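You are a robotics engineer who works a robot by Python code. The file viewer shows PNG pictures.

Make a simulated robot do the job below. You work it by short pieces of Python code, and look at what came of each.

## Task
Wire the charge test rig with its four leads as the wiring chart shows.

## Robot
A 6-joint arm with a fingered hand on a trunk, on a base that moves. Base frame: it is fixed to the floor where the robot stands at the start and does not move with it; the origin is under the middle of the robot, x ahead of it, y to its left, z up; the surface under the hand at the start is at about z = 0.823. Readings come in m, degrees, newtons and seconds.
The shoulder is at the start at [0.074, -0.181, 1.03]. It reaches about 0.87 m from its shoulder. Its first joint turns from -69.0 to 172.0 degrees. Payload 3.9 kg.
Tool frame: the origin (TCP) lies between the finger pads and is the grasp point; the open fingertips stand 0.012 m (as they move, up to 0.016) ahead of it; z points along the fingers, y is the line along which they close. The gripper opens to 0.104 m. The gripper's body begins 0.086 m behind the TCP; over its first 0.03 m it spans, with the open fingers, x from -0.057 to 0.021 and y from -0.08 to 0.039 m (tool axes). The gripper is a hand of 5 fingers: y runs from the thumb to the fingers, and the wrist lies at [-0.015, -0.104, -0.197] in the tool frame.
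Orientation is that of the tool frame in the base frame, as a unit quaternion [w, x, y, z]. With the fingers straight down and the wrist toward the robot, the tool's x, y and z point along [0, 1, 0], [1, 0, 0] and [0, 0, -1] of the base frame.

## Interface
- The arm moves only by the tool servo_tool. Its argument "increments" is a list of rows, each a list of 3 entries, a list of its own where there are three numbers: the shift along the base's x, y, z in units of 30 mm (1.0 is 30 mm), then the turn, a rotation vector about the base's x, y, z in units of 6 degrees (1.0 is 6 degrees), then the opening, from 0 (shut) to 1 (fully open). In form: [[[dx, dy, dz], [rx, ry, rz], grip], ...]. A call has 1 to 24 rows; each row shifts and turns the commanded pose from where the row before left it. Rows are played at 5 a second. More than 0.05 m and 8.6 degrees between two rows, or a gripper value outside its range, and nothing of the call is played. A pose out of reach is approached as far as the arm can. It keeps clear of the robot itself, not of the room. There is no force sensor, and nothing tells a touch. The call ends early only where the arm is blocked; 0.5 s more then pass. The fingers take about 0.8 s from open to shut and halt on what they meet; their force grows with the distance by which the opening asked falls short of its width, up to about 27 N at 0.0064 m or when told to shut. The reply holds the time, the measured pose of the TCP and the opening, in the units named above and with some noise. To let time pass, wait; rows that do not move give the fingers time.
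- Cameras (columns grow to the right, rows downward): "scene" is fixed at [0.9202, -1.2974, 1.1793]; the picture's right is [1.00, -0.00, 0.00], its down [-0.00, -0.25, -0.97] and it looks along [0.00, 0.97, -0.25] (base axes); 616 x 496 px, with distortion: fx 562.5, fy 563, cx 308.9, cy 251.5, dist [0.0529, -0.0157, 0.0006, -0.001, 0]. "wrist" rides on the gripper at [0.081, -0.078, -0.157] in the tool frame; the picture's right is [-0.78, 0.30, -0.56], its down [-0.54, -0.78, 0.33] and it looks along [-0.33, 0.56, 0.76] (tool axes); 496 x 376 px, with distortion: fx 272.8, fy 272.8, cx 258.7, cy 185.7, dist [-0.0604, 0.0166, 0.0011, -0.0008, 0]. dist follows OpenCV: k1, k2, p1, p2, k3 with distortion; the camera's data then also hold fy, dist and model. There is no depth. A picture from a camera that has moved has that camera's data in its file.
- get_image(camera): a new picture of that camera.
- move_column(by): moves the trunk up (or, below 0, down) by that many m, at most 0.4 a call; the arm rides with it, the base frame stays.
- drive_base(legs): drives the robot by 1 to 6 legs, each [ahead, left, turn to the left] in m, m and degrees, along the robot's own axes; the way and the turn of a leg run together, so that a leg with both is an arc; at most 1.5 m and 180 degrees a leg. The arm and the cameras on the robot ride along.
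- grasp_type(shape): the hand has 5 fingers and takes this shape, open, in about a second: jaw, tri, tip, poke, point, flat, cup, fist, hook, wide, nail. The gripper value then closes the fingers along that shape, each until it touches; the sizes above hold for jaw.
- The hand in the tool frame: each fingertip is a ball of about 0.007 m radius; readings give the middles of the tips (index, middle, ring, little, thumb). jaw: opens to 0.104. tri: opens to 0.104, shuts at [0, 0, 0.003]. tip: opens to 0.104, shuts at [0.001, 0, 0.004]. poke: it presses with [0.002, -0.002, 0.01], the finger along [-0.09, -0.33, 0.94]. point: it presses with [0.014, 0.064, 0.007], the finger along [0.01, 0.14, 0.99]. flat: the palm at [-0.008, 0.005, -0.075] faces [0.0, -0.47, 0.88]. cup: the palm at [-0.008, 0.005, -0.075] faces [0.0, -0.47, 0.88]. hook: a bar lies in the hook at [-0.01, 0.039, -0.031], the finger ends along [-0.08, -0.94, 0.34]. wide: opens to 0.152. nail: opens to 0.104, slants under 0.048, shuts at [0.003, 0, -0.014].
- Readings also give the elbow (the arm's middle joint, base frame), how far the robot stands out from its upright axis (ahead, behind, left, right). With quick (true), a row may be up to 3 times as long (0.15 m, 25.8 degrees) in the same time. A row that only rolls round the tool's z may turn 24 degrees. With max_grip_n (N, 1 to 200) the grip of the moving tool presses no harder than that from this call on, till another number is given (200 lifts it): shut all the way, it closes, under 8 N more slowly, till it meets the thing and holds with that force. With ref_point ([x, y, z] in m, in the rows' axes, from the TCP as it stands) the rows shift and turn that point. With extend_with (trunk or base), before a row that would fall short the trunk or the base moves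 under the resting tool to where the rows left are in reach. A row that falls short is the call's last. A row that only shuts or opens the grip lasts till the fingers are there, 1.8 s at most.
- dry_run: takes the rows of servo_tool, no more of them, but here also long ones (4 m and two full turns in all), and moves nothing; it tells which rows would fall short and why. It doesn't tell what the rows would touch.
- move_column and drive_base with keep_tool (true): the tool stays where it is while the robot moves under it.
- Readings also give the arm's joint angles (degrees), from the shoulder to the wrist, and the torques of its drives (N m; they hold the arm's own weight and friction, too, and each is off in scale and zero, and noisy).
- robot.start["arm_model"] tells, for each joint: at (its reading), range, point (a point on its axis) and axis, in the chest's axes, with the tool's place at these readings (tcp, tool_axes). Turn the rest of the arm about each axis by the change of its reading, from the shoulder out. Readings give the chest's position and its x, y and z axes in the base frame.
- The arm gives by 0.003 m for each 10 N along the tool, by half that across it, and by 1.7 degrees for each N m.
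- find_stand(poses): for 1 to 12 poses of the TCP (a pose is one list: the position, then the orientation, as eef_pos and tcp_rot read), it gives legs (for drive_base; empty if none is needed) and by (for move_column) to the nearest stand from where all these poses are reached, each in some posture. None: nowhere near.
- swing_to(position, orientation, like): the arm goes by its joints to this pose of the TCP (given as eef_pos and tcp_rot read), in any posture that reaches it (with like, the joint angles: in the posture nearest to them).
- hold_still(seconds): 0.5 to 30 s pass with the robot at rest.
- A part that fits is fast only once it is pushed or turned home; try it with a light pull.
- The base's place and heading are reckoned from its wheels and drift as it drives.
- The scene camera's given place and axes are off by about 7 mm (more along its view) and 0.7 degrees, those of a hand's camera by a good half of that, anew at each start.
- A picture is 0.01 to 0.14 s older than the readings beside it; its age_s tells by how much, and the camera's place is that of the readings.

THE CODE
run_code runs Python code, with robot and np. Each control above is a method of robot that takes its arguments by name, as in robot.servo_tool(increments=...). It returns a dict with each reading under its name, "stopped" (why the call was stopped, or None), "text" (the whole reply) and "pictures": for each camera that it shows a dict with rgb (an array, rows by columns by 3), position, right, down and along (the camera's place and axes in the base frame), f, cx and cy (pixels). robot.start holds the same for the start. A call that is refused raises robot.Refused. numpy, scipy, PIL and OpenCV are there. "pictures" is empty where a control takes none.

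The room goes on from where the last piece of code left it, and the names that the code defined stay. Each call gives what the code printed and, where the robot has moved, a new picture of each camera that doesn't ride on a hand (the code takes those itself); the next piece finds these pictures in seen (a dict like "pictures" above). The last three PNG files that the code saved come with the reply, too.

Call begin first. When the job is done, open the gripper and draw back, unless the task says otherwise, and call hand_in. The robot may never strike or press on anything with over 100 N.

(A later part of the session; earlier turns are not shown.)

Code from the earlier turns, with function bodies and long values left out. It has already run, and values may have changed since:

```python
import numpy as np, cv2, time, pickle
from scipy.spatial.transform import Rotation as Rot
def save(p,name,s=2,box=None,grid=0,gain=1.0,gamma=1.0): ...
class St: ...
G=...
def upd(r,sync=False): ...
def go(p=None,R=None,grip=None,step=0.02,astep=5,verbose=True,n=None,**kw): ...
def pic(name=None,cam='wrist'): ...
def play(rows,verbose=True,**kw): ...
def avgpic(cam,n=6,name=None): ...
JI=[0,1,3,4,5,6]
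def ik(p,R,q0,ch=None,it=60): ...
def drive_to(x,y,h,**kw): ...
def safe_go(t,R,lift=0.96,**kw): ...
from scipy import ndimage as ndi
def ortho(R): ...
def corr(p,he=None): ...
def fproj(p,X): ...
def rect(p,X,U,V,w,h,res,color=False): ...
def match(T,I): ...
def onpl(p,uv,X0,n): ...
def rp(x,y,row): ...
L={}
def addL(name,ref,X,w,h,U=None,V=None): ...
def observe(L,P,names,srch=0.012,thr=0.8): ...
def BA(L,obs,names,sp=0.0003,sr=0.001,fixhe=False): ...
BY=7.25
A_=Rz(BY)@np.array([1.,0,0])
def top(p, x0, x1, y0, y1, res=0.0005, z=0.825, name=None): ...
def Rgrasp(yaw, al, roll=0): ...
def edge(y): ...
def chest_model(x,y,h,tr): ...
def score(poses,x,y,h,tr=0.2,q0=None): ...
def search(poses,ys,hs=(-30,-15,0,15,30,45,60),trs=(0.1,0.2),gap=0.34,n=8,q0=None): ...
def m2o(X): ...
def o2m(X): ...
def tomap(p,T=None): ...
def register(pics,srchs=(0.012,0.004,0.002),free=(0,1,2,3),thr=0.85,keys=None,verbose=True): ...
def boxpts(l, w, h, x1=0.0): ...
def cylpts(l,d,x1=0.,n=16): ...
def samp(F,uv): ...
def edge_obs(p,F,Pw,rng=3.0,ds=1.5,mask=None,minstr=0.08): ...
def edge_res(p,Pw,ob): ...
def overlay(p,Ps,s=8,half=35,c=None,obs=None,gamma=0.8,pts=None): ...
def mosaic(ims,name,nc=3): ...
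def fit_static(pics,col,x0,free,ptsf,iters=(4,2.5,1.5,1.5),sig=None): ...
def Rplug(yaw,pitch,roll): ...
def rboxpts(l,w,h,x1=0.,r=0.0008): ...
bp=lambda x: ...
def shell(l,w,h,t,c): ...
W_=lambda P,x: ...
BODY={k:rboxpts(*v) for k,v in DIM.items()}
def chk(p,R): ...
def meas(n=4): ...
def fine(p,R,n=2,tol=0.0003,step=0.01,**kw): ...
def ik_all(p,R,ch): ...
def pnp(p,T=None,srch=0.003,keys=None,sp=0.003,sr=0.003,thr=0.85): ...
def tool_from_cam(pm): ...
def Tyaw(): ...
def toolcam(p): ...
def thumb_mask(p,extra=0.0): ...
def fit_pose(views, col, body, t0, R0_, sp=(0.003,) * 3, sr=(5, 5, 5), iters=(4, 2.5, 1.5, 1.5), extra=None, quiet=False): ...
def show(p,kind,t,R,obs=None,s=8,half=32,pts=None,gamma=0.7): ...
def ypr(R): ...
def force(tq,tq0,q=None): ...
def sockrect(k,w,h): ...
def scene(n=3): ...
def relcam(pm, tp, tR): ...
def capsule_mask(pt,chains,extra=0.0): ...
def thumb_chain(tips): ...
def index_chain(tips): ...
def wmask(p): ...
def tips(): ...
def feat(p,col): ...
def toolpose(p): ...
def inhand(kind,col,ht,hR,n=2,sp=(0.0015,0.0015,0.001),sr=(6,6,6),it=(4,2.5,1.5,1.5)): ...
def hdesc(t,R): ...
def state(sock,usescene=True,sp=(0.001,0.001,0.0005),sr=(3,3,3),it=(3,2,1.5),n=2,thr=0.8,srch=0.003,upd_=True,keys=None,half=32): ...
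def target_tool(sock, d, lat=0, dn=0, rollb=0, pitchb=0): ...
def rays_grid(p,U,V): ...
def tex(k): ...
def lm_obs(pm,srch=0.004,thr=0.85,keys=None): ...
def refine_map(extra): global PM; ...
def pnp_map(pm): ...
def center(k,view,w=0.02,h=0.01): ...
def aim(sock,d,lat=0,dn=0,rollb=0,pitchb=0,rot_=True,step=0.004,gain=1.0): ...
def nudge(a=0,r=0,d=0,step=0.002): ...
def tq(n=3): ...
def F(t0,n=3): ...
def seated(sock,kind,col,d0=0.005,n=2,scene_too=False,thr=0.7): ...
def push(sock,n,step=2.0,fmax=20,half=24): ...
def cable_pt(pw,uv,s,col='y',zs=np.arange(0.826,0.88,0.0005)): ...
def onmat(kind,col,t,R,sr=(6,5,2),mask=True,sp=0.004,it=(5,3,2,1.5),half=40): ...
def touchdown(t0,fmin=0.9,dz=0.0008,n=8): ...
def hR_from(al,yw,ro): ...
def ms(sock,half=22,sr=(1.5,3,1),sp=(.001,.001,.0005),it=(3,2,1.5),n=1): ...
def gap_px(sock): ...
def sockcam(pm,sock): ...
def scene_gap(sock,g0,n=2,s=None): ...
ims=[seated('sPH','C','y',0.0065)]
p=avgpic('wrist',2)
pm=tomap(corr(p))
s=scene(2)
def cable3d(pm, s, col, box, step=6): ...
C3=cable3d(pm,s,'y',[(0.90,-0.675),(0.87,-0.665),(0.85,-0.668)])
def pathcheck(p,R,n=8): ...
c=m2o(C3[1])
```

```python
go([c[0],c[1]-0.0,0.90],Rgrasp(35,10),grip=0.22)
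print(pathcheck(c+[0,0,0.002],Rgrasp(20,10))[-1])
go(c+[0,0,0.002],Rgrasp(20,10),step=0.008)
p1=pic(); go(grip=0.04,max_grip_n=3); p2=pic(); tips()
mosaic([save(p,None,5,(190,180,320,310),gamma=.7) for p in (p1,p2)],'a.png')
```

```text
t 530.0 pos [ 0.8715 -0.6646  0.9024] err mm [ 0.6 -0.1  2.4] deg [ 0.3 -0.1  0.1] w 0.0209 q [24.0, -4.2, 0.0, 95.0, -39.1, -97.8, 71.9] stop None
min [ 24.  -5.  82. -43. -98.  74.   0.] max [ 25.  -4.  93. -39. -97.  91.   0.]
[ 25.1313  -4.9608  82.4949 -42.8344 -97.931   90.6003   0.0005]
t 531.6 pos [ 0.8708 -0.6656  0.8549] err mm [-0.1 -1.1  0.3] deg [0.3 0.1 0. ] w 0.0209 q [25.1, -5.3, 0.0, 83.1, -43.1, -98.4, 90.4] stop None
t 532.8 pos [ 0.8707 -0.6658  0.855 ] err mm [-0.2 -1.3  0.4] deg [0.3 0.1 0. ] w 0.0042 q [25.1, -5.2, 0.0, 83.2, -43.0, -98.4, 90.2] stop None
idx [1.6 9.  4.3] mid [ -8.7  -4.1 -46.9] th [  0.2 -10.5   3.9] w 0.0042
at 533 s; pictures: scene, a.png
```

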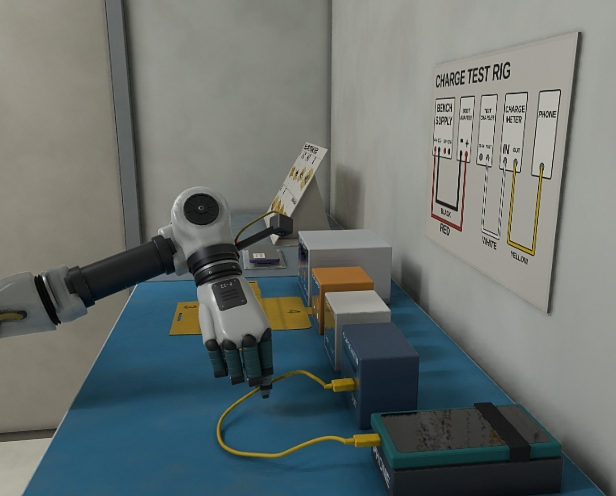

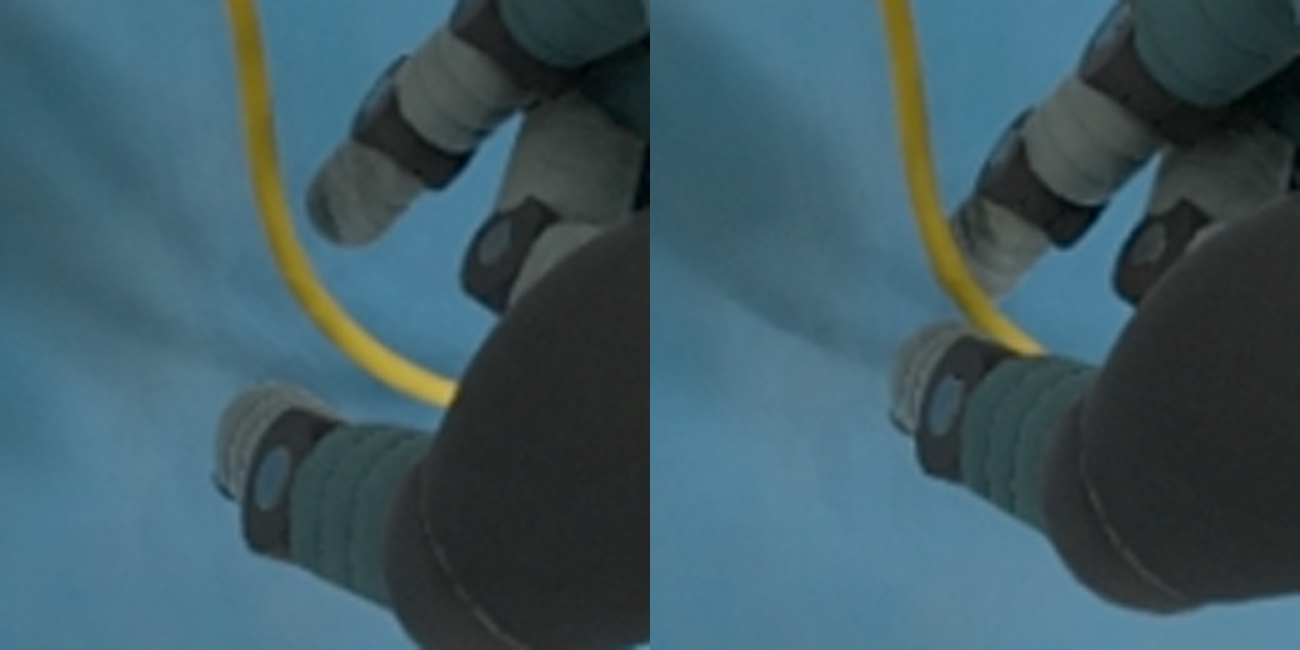

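```python
t0=tq(2)
go([0.872,-0.72,0.848],Rgrasp(35,10),step=0.008,verbose=False)
go([0.905,-0.78,0.839],Rgrasp(55,10),step=0.008); s1=scene(1)
go(G.cp+[0.012,-0.02,0],step=0.006)
go(grip=0.2,verbose=False); go(G.cp+[-0.005,0,0.07],step=0.01)
go([0.84,-0.72,0.95],Rgrasp(60,10))
p=avgpic('wrist',2); pm=tomap(corr(p)); s=scene(2)
top(pm,0.76,1.0,-0.90,-0.58,res=0.0003,z=0.835,name='a.png'); mosaic([save(q,None,4,(180,340,420,496)) for q in (s1,s)],'b.png',1)
```

```text
t 537.7 pos [ 0.9077 -0.7803  0.8389] err mm [ 2.7 -0.3 -0.1] deg [ 0.4  0.3 -0.3] w 0.0058 q [11.8, 21.4, 0.0, 96.8, -6.3, -80.7, 64.3] stop None
t 538.9 pos [ 0.919  -0.7997  0.8397] err mm [2.  0.3 0.7] deg [ 0.2  0.2 -0.5] w 0.0058 q [12.2, 24.8, 0.0, 94.7, -3.0, -79.0, 64.7] stop None
t 541.8 pos [ 0.9139 -0.8002  0.9103] err mm [ 1.9 -0.2  1.3] deg [0.3 0.1 0. ] w 0.0217 q [14.9, 29.2, 0.0, 103.9, 1.7, -90.4, 63.7] stop None
t 543.6 pos [ 0.8415 -0.7202  0.9505] err mm [ 1.5 -0.2  0.5] deg [ 0.1 -0.1 -0.1] w 0.0218 q [15.5, 12.2, 0.0, 119.6, -13.0, -103.6, 52.1] stop None
at 544 s; pictures: scene, a.png, b.png
```

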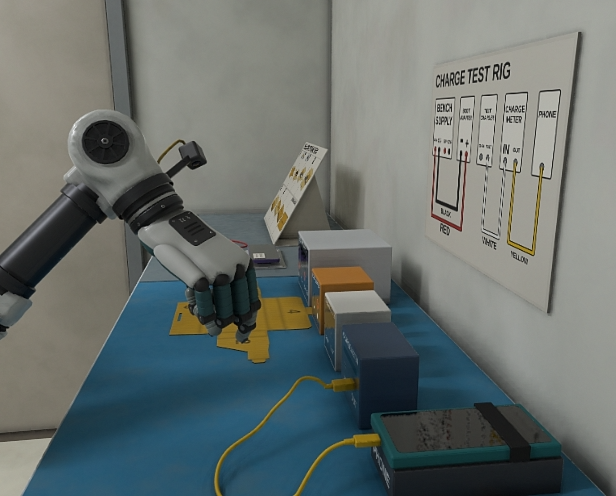

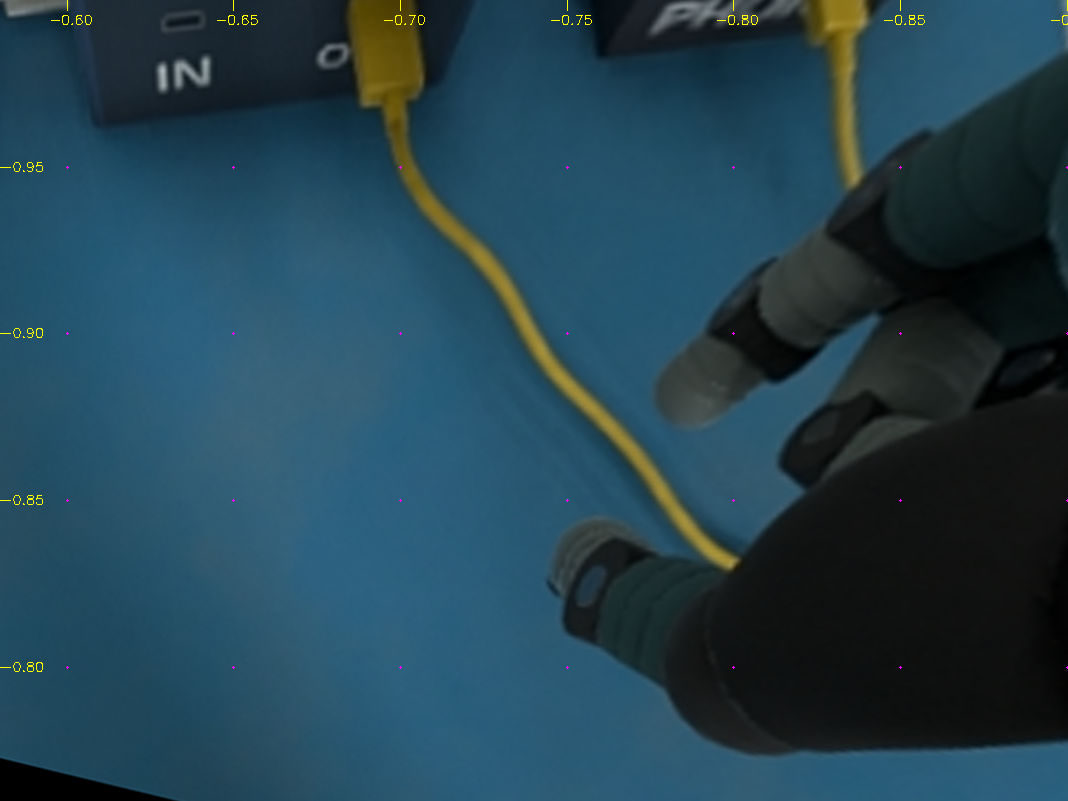

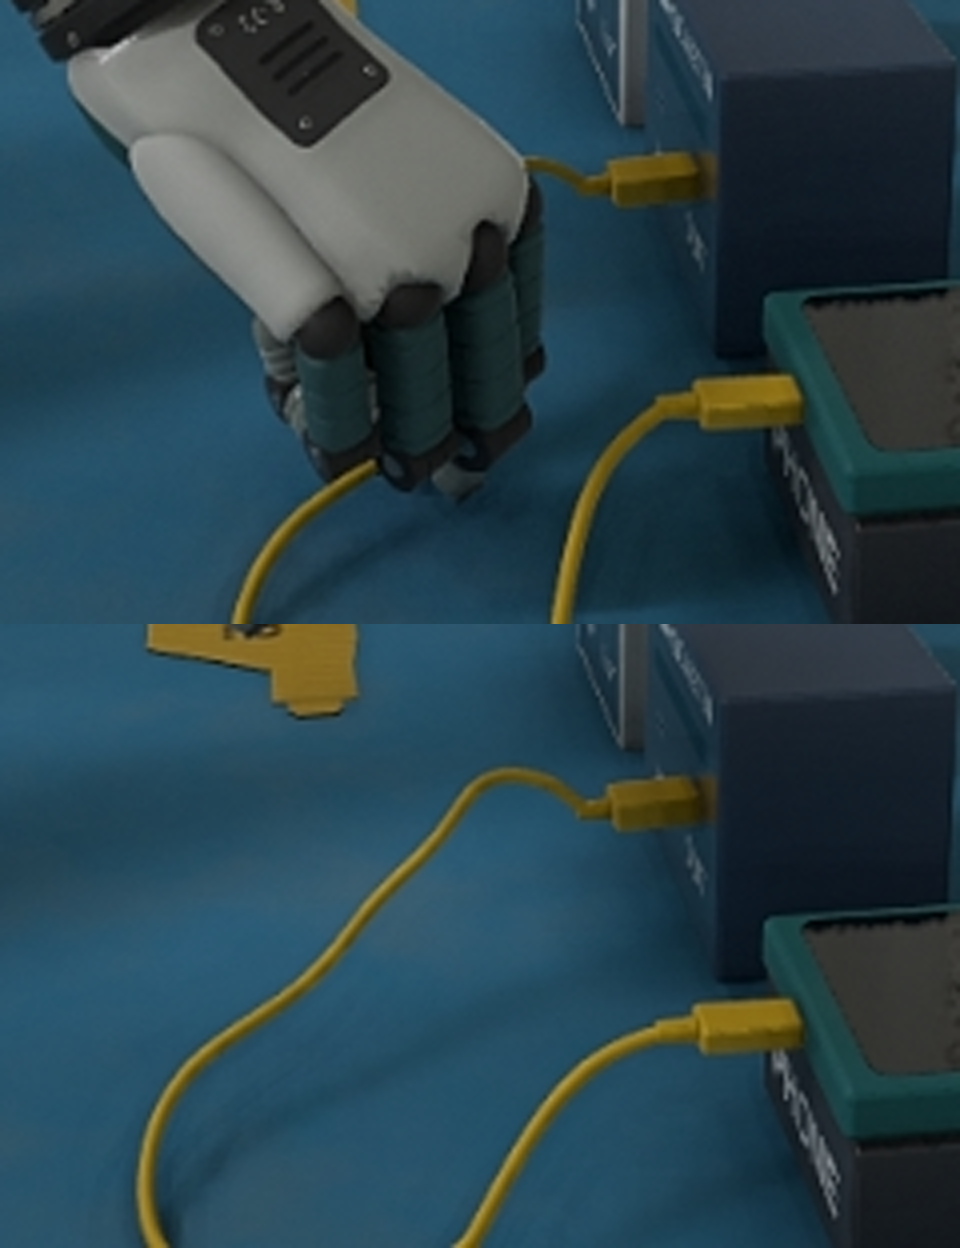

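```python
go([0.80,-0.66,0.99],Rgrasp(115,5))
drive_to(0.13,0.14,5)
pathcheck([0.63,-0.06,0.90],Rgrasp(90,0))
```

```text
t 546.4 pos [ 0.8018 -0.6615  0.9906] err mm [ 1.8 -1.5  0.6] deg [ 0.1  0.1 -0.3] w 0.0218 q [17.1, 22.1, 0.0, 131.1, 25.3, -105.6, 19.1] stop None
base [0.1226, 0.143, 5.1] None []
t 551.5 pos [ 0.5888 -0.0895  0.9906] err mm [0. 0. 0.] deg [0. 0. 0.] w 0.0218 q [16.8, 23.2, 0.0, 131.1, 26.6, -104.9, 19.6] stop None
min [  16.    2.  113.   -1. -104.    5.    0.] max [ 17.  20. 129.  23. -91.  17.   0.]
at 552 s; pictures: scene
```

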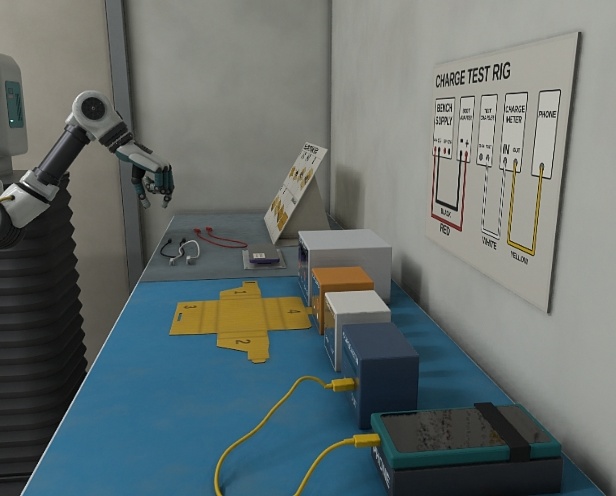

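```python
go([0.62,-0.06,0.91],Rgrasp(90,0))
p=avgpic('wrist',2); pc_=corr(p); top(pc_,0.52,0.76,-0.12,0.2,res=0.0003,z=0.831,name='a.png');
```

```text
t 553.0 pos [ 0.6219 -0.0577  0.9109] err mm [1.9 2.3 0.9] deg [-0.2  0.   0.2] w 0.0218 q [15.7, 0.7, 0.0, 116.9, -2.5, -93.8, 3.8] stop None
at 553 s; pictures: scene, a.png
```

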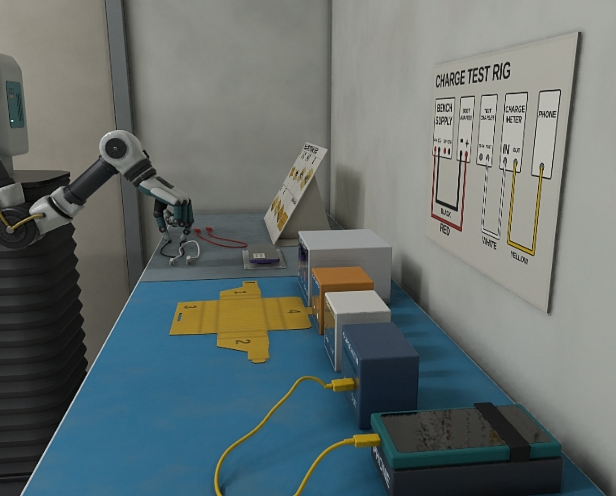

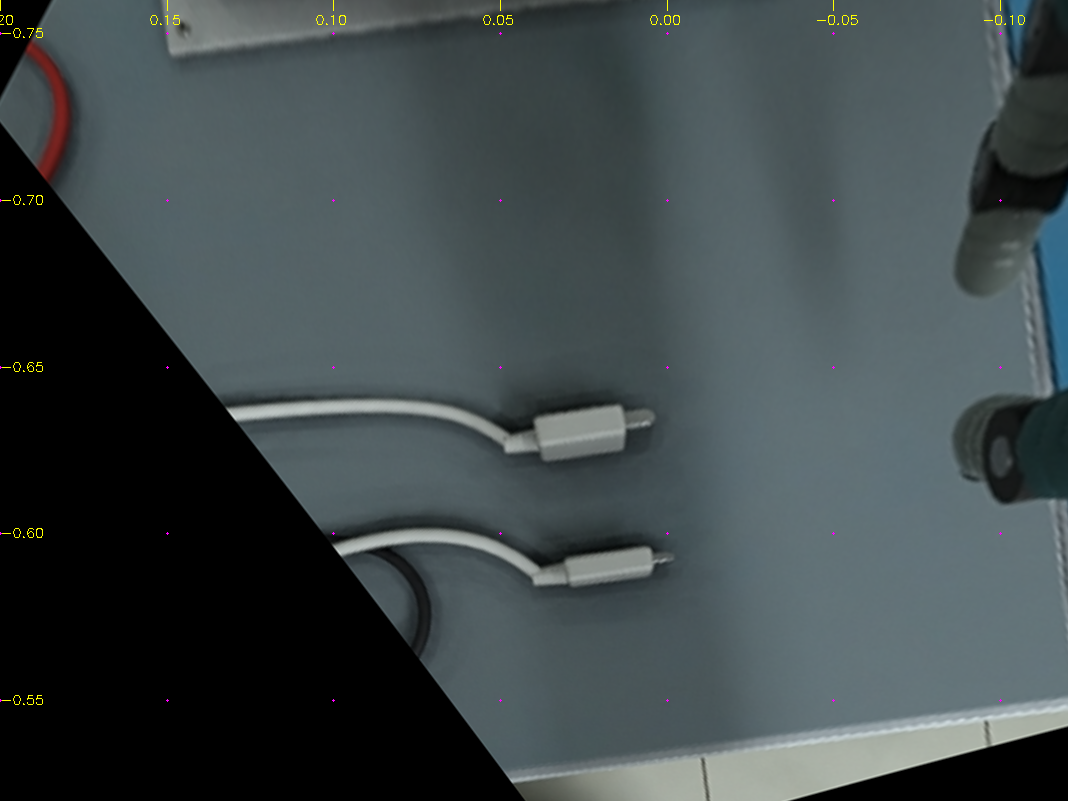

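```python
G.kind='A';G.col='w'
t,R,o=fit_pose([(pc_,None)],'w',BODY['A'],np.array([0.6335,0.013,0.831]),Rplug(-83,0,90),sp=(.004,.004,.001),sr=(4,5,2)); print(t,ypr(R)); ims=[show(pc_,'A',t,R,o[0],half=40,s=6)]
ya=ypr(R)[0]; ca=t-0.0125*R[:,0]
go([ca[0],ca[1],0.865],Rgrasp(ya+180,0),grip=0.2)
t,R,rel,im=onmat('A','w',t,R); ims.append(im)
d=R@np.array([-0.0125-rel[0],0,-rel[2]]); d[2]=0
go(G.cp+d+[0,0,-0.02],step=0.007); go([G.cp[0],G.cp[1],0.8375],step=0.004)
t,R,rel,im=onmat('A','w',t,R); ims.append(im)
go(grip=0.0,max_grip_n=6); tips(); ims.append(save(pic(),None,6,(215,200,295,280)))
mosaic(ims,'a.png',2)
```

```text
dx [-1.99  0.48  0.79 -0.36  1.71 -0.94] sd [0.27 0.11 0.73 0.43 0.43 0.89] n [63] med 0.1
[0.6315 0.0135 0.8318] [-81.3   0.9  89.7]
MSG ["out of reach, approached as far as the arm can: row 4 (row 4: the arm would meet the robot's body; short by 0.016 m and 1.0 degrees)"]
STOPPED/SHORT None
t 554.2 pos [ 0.6292 -0.0027  0.881 ] err mm [ -0.4 -28.5  16. ] deg [-0.   0.2 -3.4] w 0.0218 q [15.3, -9.5, 0.0, 111.5, -8.7, -87.8, -3.9] stop None
plug [0.6307 0.0148 0.8317] [-80.9   1.8  89.9] pinch rel plug mm [16.7 47.4  6.6] tcp z 0.8819
MSG ["out of reach, approached as far as the arm can: row 1 (row 1: the arm would meet the robot's body; short by 0.005 m and 0.0 degrees)"]
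STOPPED/SHORT None
t 554.4 pos [ 0.6292 -0.0027  0.8811] err mm [ -1.9 -29.9  20.1] deg [ 0.  -0.2 -0. ] w 0.0218 q [15.3, -9.5, 0.0, 111.5, -8.7, -87.8, -3.8] stop None
t 556.9 pos [ 0.6262 -0.0026  0.8366] err mm [-3.   0.1 -0.9] deg [-0.   0.2  0. ] w 0.0218 q [11.6, -8.7, 0.0, 107.1, -7.8, -79.8, -2.9] stop None
plug [0.6317 0.0147 0.8315] [-81.2   1.3  89.8] pinch rel plug mm [17.5  3.   7.3] tcp z 0.8375
t 558.5 pos [ 0.6263 -0.0027  0.8368] err mm [-2.9  0.  -0.7] deg [0. 0. 0.] w 0.0 q [11.6, -8.7, 0.0, 107.1, -7.8, -79.8, -2.9] stop None
idx [2.3 3.9 3.3] mid [ -8.4  -3.9 -49.7] th [ 0.3 -7.8  4.7] w 0.0
at 559 s; pictures: scene, a.png
```

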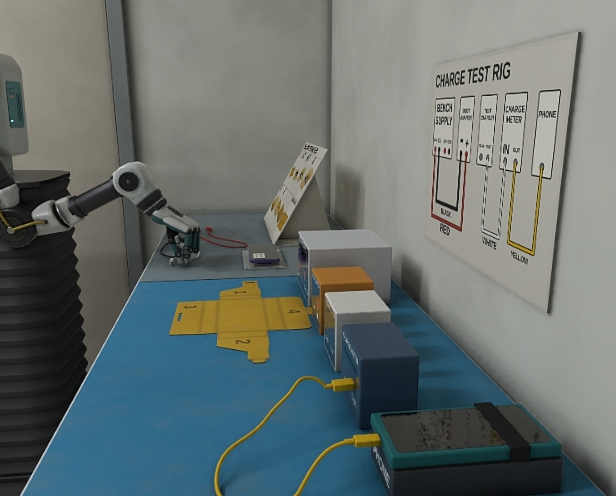

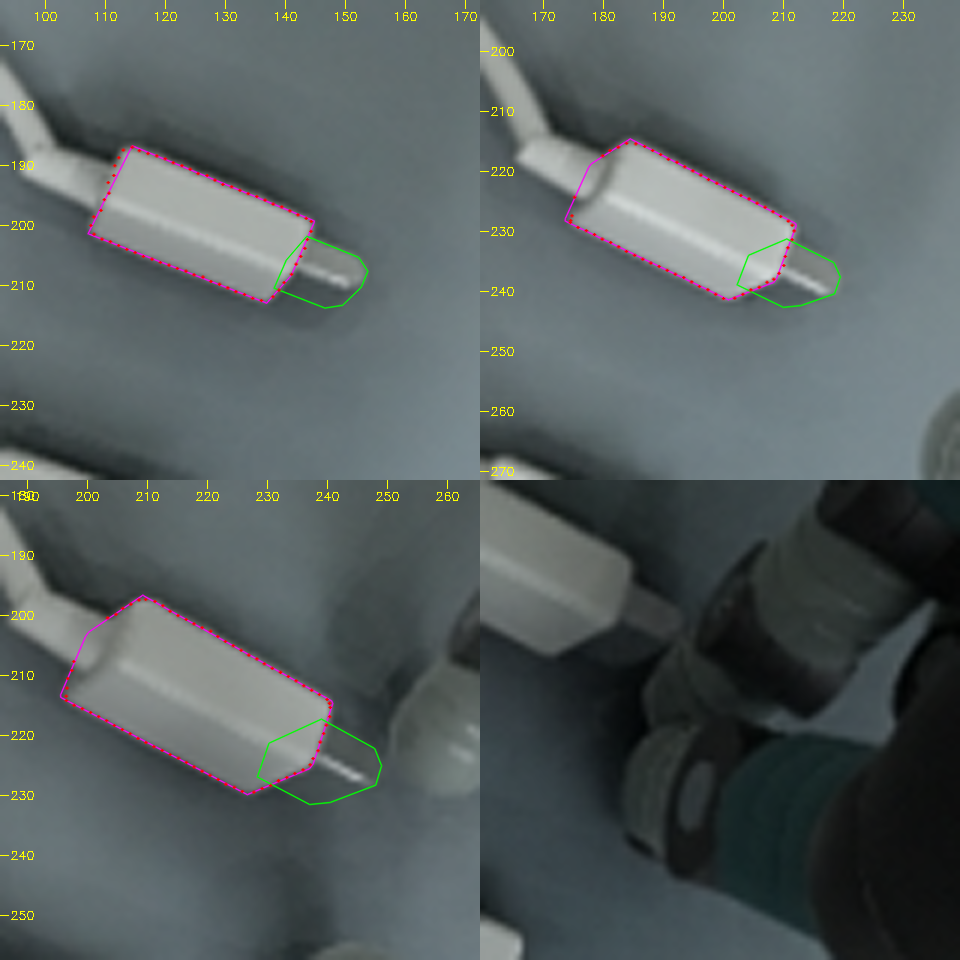

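```python
_play=play
def play(rows,verbose=True,**kw):
    r=_play(rows,verbose,**kw)
    if G.bad or 'out of reach' in r['text']:
        upd(G.r,True); raise RuntimeError('move fell short')
    return r
go(G.cp+[0,-0.005,0.04],grip=0.2)
drive_to(0.11,0.28,5,keep_tool=True)
ca=t-0.0125*R[:,0]
go([ca[0],ca[1],0.868],Rgrasp(ya+180,0))
t,R,rel,im=onmat('A','w',t,R,sp=0.008,it=(8,6,4,2,1.5)); mosaic([im],'a.png')
```

```text
t 560.1 pos [ 0.6276 -0.0095  0.8771] err mm [-1.6 -1.8 -0.4] deg [0. 0. 0.] w 0.0187 q [14.6, -8.0, 0.0, 111.5, -7.3, -87.1, -3.3] stop None
base [0.1118, 0.2772, 5.4] None []
t 563.6 pos [ 0.6275 -0.01    0.8745] err mm [0. 0. 0.] deg [0. 0. 0.] w 0.0189 q [11.7, 23.7, 0.0, 110.1, 21.2, -81.5, 7.7] stop None
t 564.6 pos [0.6303 0.0272 0.8708] err mm [0.6 0.2 2.8] deg [-0.   0.2  0.1] w 0.0189 q [13.0, 16.4, 0.0, 109.9, 16.9, -83.4, 2.5] stop None
plug [0.6321 0.0124 0.8315] [-80.8   1.9  89.8] pinch rel plug mm [-15.   36.    0.7] tcp z 0.8713
at 565 s; pictures: scene, a.png
```

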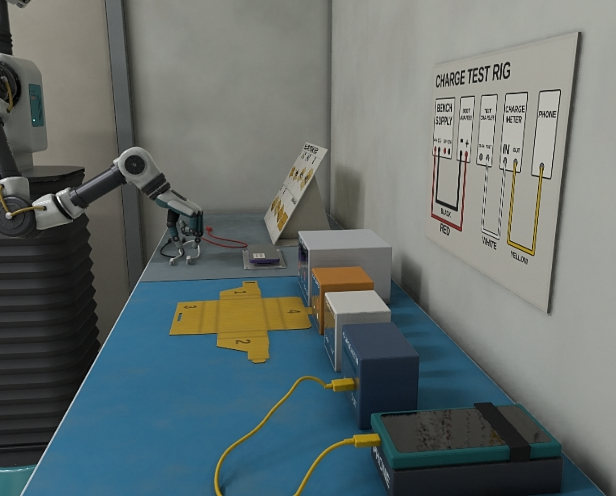

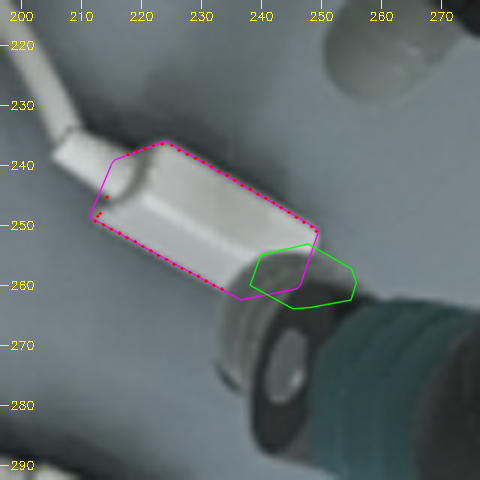

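```python
d=R@np.array([-0.0125-rel[0],0,-rel[2]]); d[2]=0
go(G.cp+d+[0,0,-0.022],step=0.007); go([G.cp[0],G.cp[1],0.8365],step=0.004)
t,R,rel,im=onmat('A','w',t,R); ims=[im]
go(grip=0.0,max_grip_n=6); tips(); ims.append(save(pic(),None,6,(215,200,295,280)))
go(G.cp+[0.005,-0.005,0.03],step=0.008)
go([0.70,-0.12,0.88],Rgrasp(100,0),step=0.012); ims.append(save(pic(),None,6,(215,200,295,280)))
mosaic(ims,'a.png',3); save(scene(2),'b.png',6,(130,200,300,330));
```

```text
t 565.7 pos [0.6323 0.0244 0.8474] err mm [ 1.5 -0.3  1.4] deg [-0.   0.3  0.1] w 0.019 q [12.0, 16.0, 0.0, 106.8, 16.6, -79.5, 1.4] stop None
t 566.5 pos [0.6311 0.0246 0.8406] err mm [ 0.3 -0.1  4.1] deg [-0.   0.2  0.1] w 0.019 q [11.5, 15.7, 0.0, 105.9, 16.3, -78.0, 1.0] stop None
plug [0.6312 0.0133 0.8313] [-81.2   1.7  89.8] pinch rel plug mm [-10.4   4.6  -1.6] tcp z 0.8396
t 567.9 pos [0.6309 0.0245 0.8405] err mm [ 0.1 -0.2  4. ] deg [-0.   0.2  0.1] w 0.0045 q [11.5, 15.7, 0.0, 105.9, 16.3, -78.0, 1.1] stop None
idx [1.2 8.6 3.7] mid [ -9.   -3.8 -52.1] th [ -0.5 -11.5   2.8] w 0.0045
t 569.2 pos [0.6385 0.019  0.8673] err mm [ 2.7 -0.7  0.8] deg [-0.   0.2  0.1] w 0.0025 q [13.9, 17.6, 0.0, 107.9, 18.1, -82.3, 2.3] stop None
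t 572.2 pos [ 0.7007 -0.1189  0.8802] err mm [0.7 1.1 0.2] deg [-0.   0.3 -0.2] w 0.0025 q [26.3, 34.7, 0.0, 83.6, 38.4, -72.7, -8.5] stop None
at 572 s; pictures: scene, a.png, b.png
```

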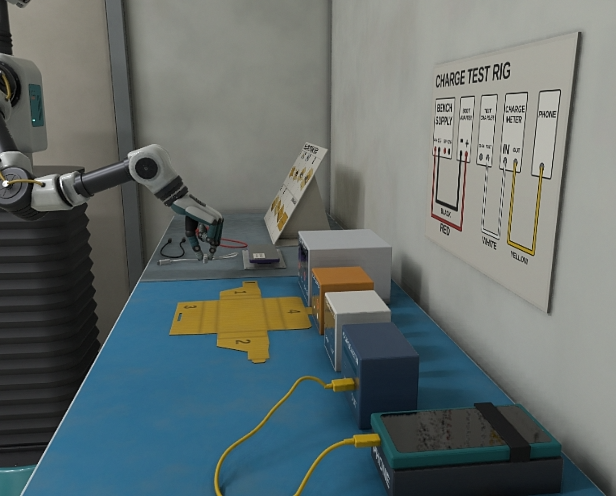

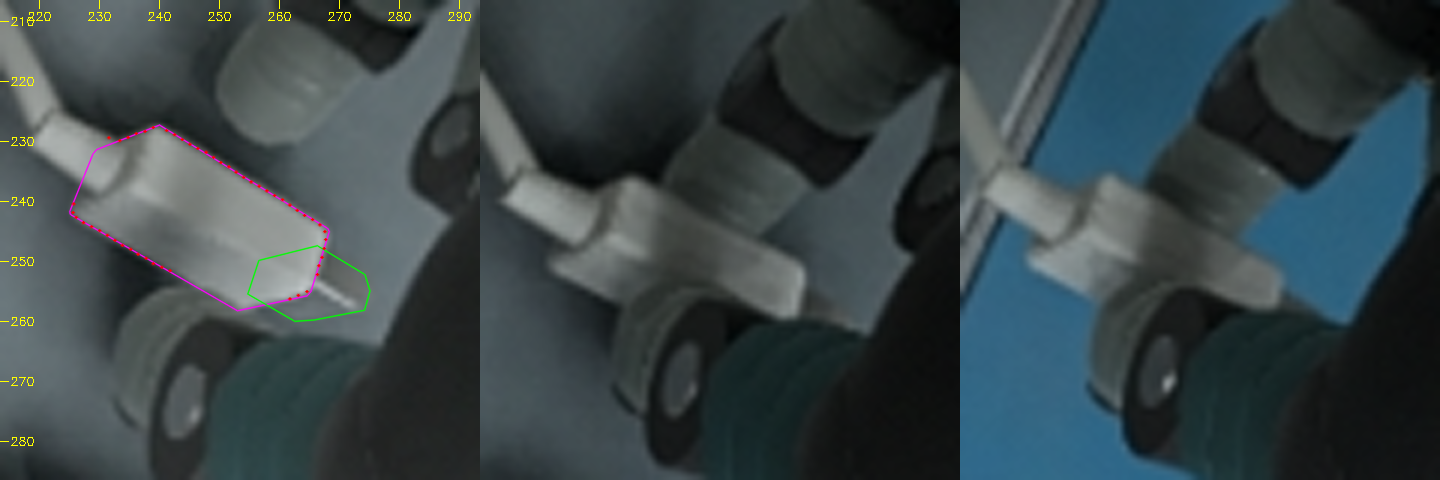

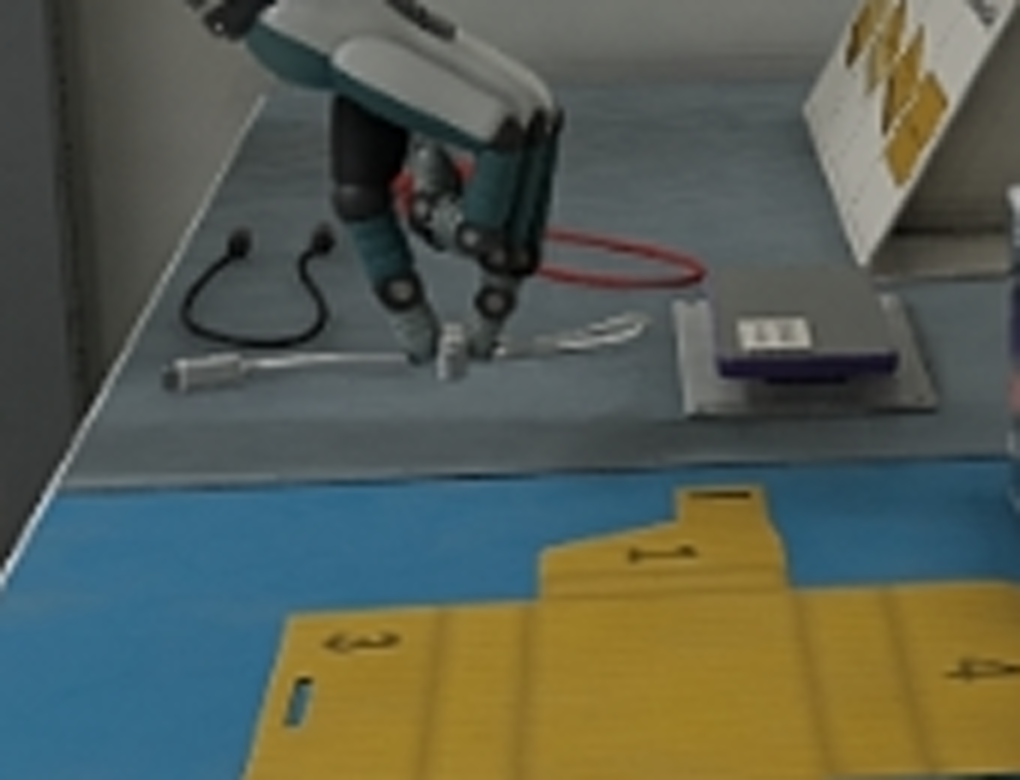

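```python
go([0.72,-0.18,0.88],step=0.012); s1=scene(1)
drive_to(0.19,0.0,12,keep_tool=True)
go([0.76,-0.30,0.885],Rgrasp(110,0),step=0.012); s2=scene(1); p=pic()
mosaic([save(q,None,4,(120,210,320,350)) for q in (s1,s2)],'b.png',2); save(p,'a.png',2);
```

```text
t 574.1 pos [ 0.723  -0.1793  0.8809] err mm [3.  0.7 0.9] deg [-0.2  0.3 -0.2] w 0.0023 q [35.3, 37.3, 0.0, 67.1, 43.0, -69.5, -19.4] stop None
base [0.1828, 0.0058, 11.8] None []
t 581.7 pos [ 0.7198 -0.1735  0.8807] err mm [0. 0. 0.] deg [0. 0. 0.] w 0.0043 q [12.6, 12.9, 0.0, 113.2, 10.5, -86.7, 6.2] stop None
t 585.2 pos [ 0.7613 -0.2996  0.8854] err mm [1.3 0.4 0.4] deg [ 0.2 -0.1 -0.2] w 0.0043 q [12.6, 41.5, 0.0, 100.7, 43.6, -71.5, -0.3] stop None
at 585 s; pictures: scene, b.png, a.png
```

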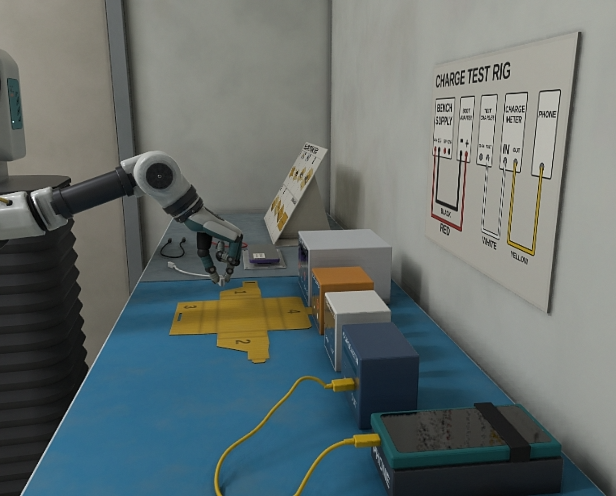

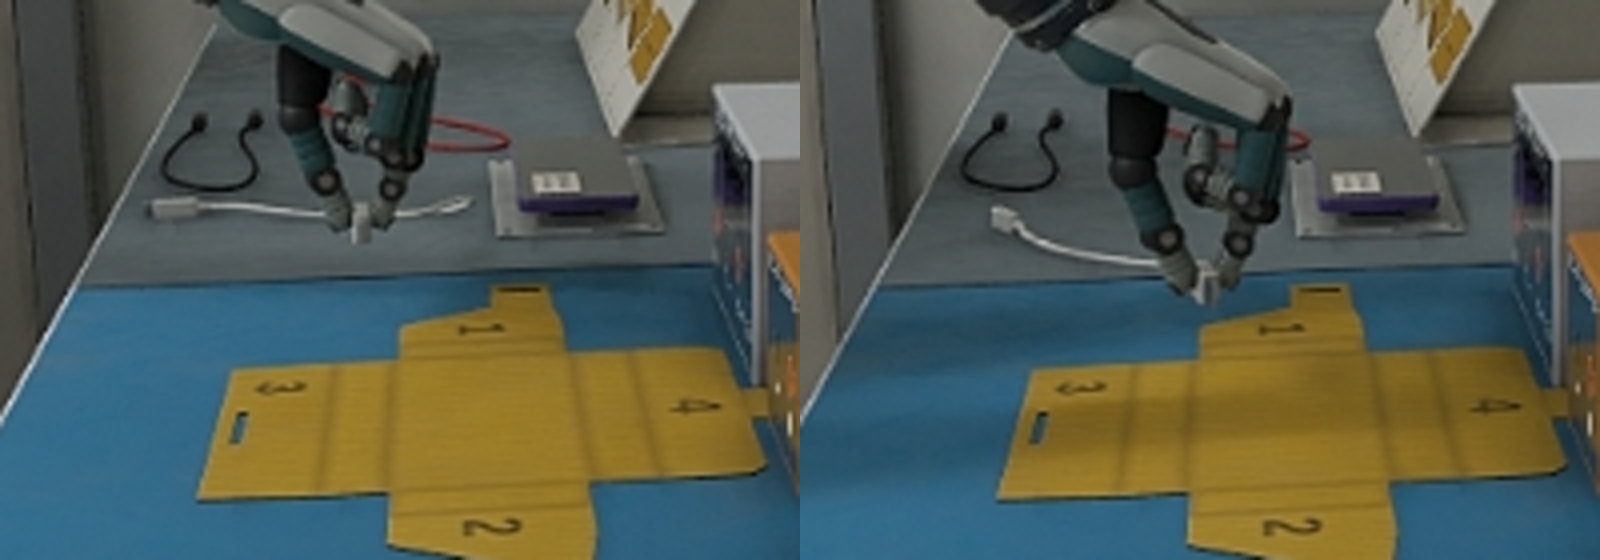

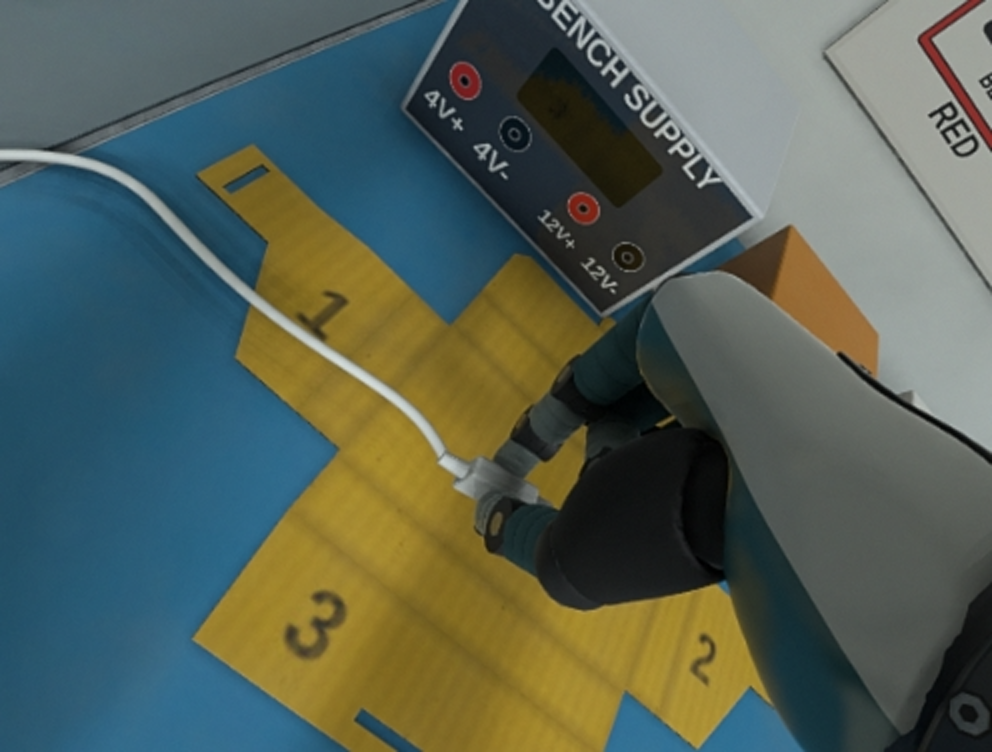

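```python
drive_to(0.225,-0.17,15,keep_tool=True)
go([0.765,-0.40,0.885],Rgrasp(130,0),step=0.012)
drive_to(0.24,-0.27,17,keep_tool=True)
pathcheck([0.76,-0.53,0.85],Rgrasp(180,0))
go([0.76,-0.53,0.86],Rgrasp(180,0),step=0.008,astep=4); s2=scene(1); p=pic()
save(s2,'b.png',4,(120,230,340,390)); save(p,'a.png',2);
```

```text
base [0.2247, -0.166, 15.2] None []
t 590.2 pos [ 0.76   -0.2959  0.8845] err mm [0. 0. 0.] deg [0. 0. 0.] w 0.0042 q [12.5, 11.0, 0.0, 115.3, 12.6, -88.4, 0.6] stop None
t 592.8 pos [ 0.7646 -0.4008  0.8859] err mm [-0.4 -0.8  0.9] deg [-0.3 -0.  -0.2] w 0.0052 q [4.8, 46.5, 0.0, 111.2, 54.5, -70.8, -8.8] stop None
base [0.2414, -0.2708, 17.1] None []
t 596.1 pos [ 0.7656 -0.4001  0.8869] err mm [0. 0. 0.] deg [0. 0. 0.] w 0.0052 q [9.5, 24.3, 0.0, 117.6, 34.9, -86.0, -8.8] stop None
min [  7.  31.  89.  45. -90. -70.   0.] max [ 15.  48. 115.  83. -77. -13.   0.]
t 600.0 pos [ 0.761  -0.5302  0.8582] err mm [ 1.  -0.2 -1.8] deg [ 0.3  0.  -0.1] w 0.0058 q [14.2, 49.7, 0.0, 91.2, 84.9, -89.8, -67.9] stop None
at 600 s; pictures: scene, b.png, a.png
```

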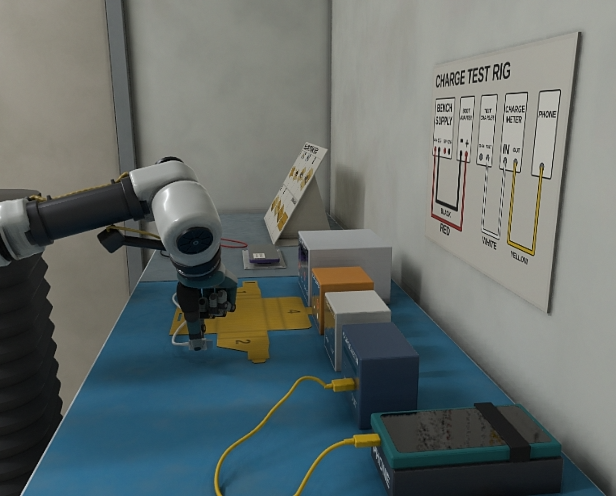

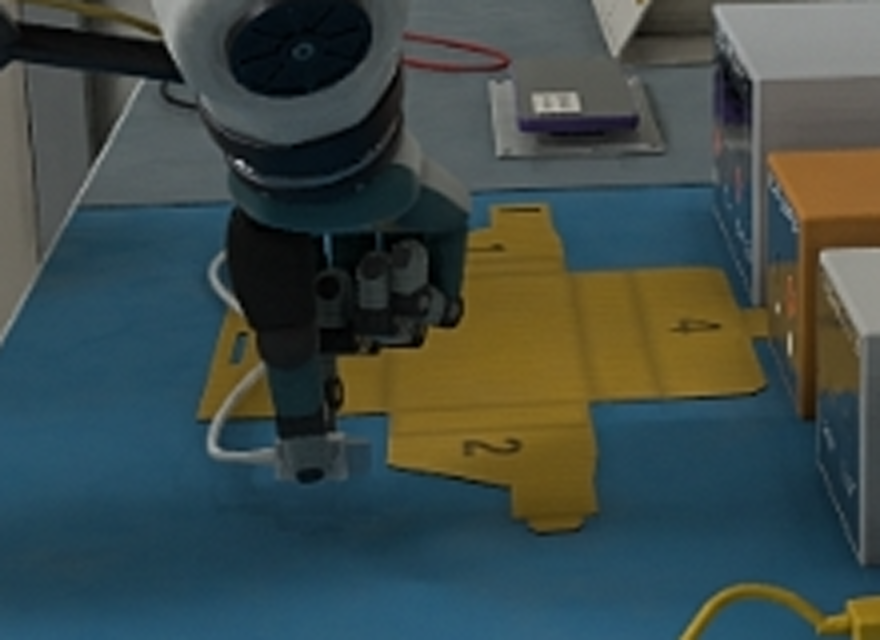

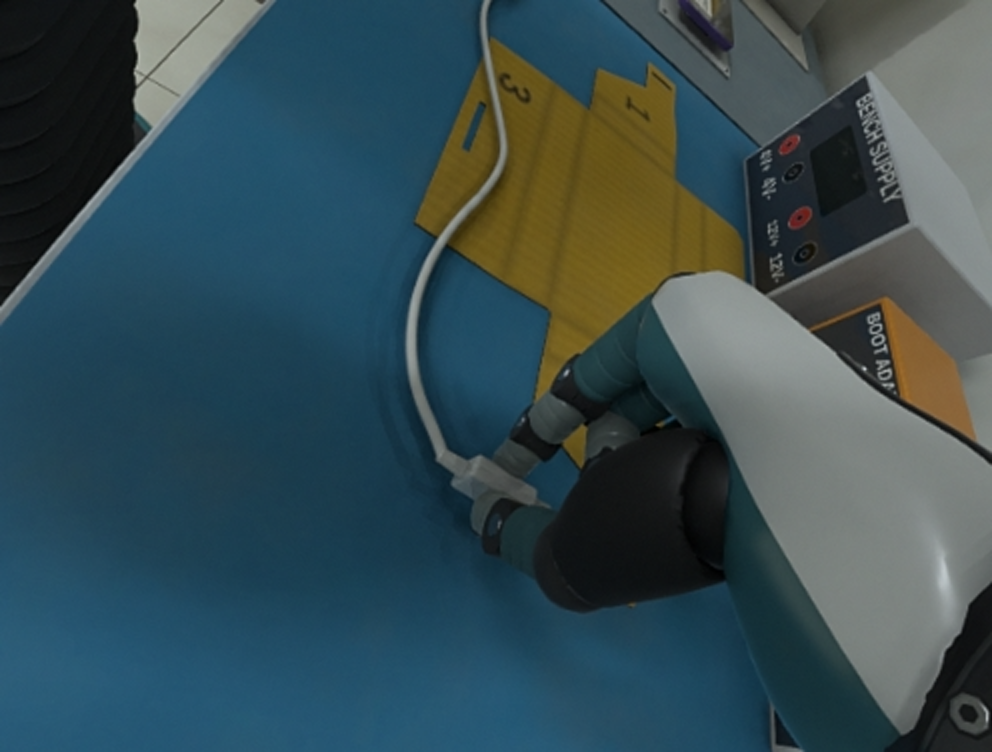

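```python
go([0.76,-0.53,0.8385],step=0.005)
go(grip=0.14); p1=pic(); go(grip=0.25); go(G.cp+[0,0,0.05],step=0.01)
go([0.76,-0.53,0.93],Rgrasp(100,0),astep=6)
p=avgpic('wrist',2); register([p],srchs=(0.02,0.005,0.003),thr=0.8); pc_=corr(p)
top(pc_,0.60,0.92,-0.62,-0.15,res=0.0004,z=0.83,name='a.png'); save(scene(2),'b.png',4,(120,230,340,390));
```

```text
t 601.5 pos [ 0.7614 -0.5302  0.8377] err mm [ 1.4 -0.2 -0.8] deg [ 0.3 -0.1 -0.2] w 0.0053 q [14.1, 47.3, 0.0, 88.8, 82.3, -89.5, -70.3] stop None
t 603.7 pos [ 0.7603 -0.5293  0.8374] err mm [ 0.3  0.7 -1.1] deg [ 0.3  0.  -0.1] w 0.0144 q [14.0, 47.3, 0.0, 88.7, 82.4, -89.4, -70.3] stop None
t 604.3 pos [ 0.7603 -0.5294  0.8373] err mm [ 0.3  0.6 -1.2] deg [ 0.3  0.  -0.1] w 0.025 q [14.0, 47.3, 0.0, 88.7, 82.4, -89.4, -70.3] stop None
t 605.7 pos [ 0.759  -0.5278  0.8886] err mm [-1.   2.2  0.1] deg [ 0.3  0.  -0.1] w 0.0252 q [14.3, 53.2, 0.0, 94.7, 88.2, -90.0, -64.3] stop None
MSG ["out of reach, approached as far as the arm can: row 9 (row 9: the arm can't take that pose from this posture; short by 0.003 m and 5.0 degrees)"]
STOPPED/SHORT None
t 608.2 pos [ 0.7593 -0.5288  0.9119] err mm [ -0.7   1.2 -18.1] deg [ 0.1  0.1 33.3] w 0.0252 q [-19.0, 84.0, 0.0, 116.7, 73.7, -37.3, 2.2] stop None
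Traceback (most recent call last):
  File "code95", line 4, in <module>
    go([0.76,-0.53,0.93],Rgrasp(100,0),astep=6)
    ~~^^^^^^^^^^^^^^^^^^^^^^^^^^^^^^^^^^^^^^^^^
  File "code91", line 6, in play
    upd(G.r,True); raise RuntimeError('move fell short')
                   ^^^^^^^^^^^^^^^^^^^^^^^^^^^^^^^^^^^^^
RuntimeError: move fell short
at 608 s; pictures: scene
```

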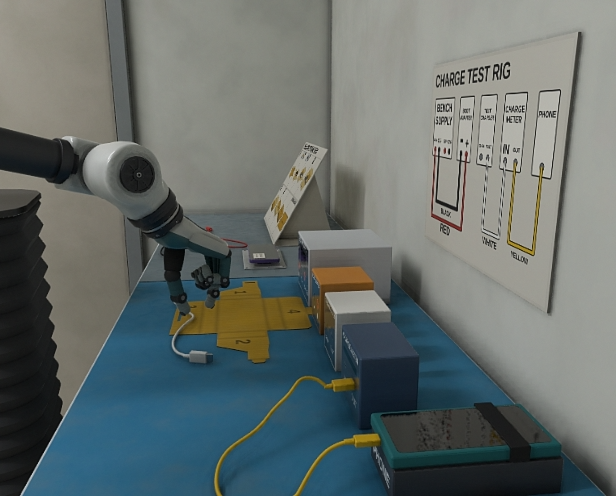

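```python
pathcheck([0.81,-0.49,0.92],Rgrasp(125,0))
go([0.81,-0.49,0.92],Rgrasp(125,0),step=0.008,astep=3)
pathcheck([0.79,-0.53,0.92],Rgrasp(80,5))
go([0.79,-0.53,0.92],Rgrasp(80,5),astep=4)
p=avgpic('wrist',2); register([p],srchs=(0.02,0.005,0.003),thr=0.8); pc_=corr(p)
top(pc_,0.60,0.92,-0.62,-0.15,res=0.0004,z=0.83,name='a.png'); save(scene(2),'b.png',4,(120,230,340,390));
```

```text
min [ -8.  45. 110.  51. -76.  -3.   0.] max [ 11.  70. 115.  69. -52.  -2.   0.]
t 610.4 pos [ 0.8117 -0.4912  0.9211] err mm [ 1.7 -1.2  1.1] deg [-0.1 -0.1 -0.3] w 0.0252 q [11.2, 45.3, 0.0, 110.6, 50.8, -76.5, -2.1] stop None
min [  2.  45. 111.  25. -80.   4.   0.] max [  9.  47. 118.  48. -73.  47.   0.]
t 614.0 pos [ 0.7909 -0.5283  0.921 ] err mm [0.9 1.7 1. ] deg [ 0.1 -0.3  0.2] w 0.0252 q [1.5, 44.9, 0.0, 118.8, 24.3, -80.5, 47.4] stop None
[['sSLOW', 'sFAST', 'tSLOW', 'tFAST', 'tTEST', 'tGER', 'tCHA', 'bplus']] dx mm [-7.7828 -4.5942  1.1792] yaw 0.015826309570832236 rms px 0.038014117496647425
[['sSLOW', 'sFAST', 'tSLOW', 'tFAST', 'tTEST', 'tGER', 'tCHA', 'bplus']] dx mm [-0.0294  0.0102  0.0387] yaw 0.00774649116268463 rms px 0.0364646461325127
[['sSLOW', 'sFAST', 'tSLOW', 'tFAST', 'tTEST', 'tGER', 'tCHA', 'bplus']] dx mm [-0.0016  0.0001  0.0017] yaw 0.00026035429846359387 rms px 0.03639086282076317
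at 614 s; pictures: scene, a.png, b.png
```

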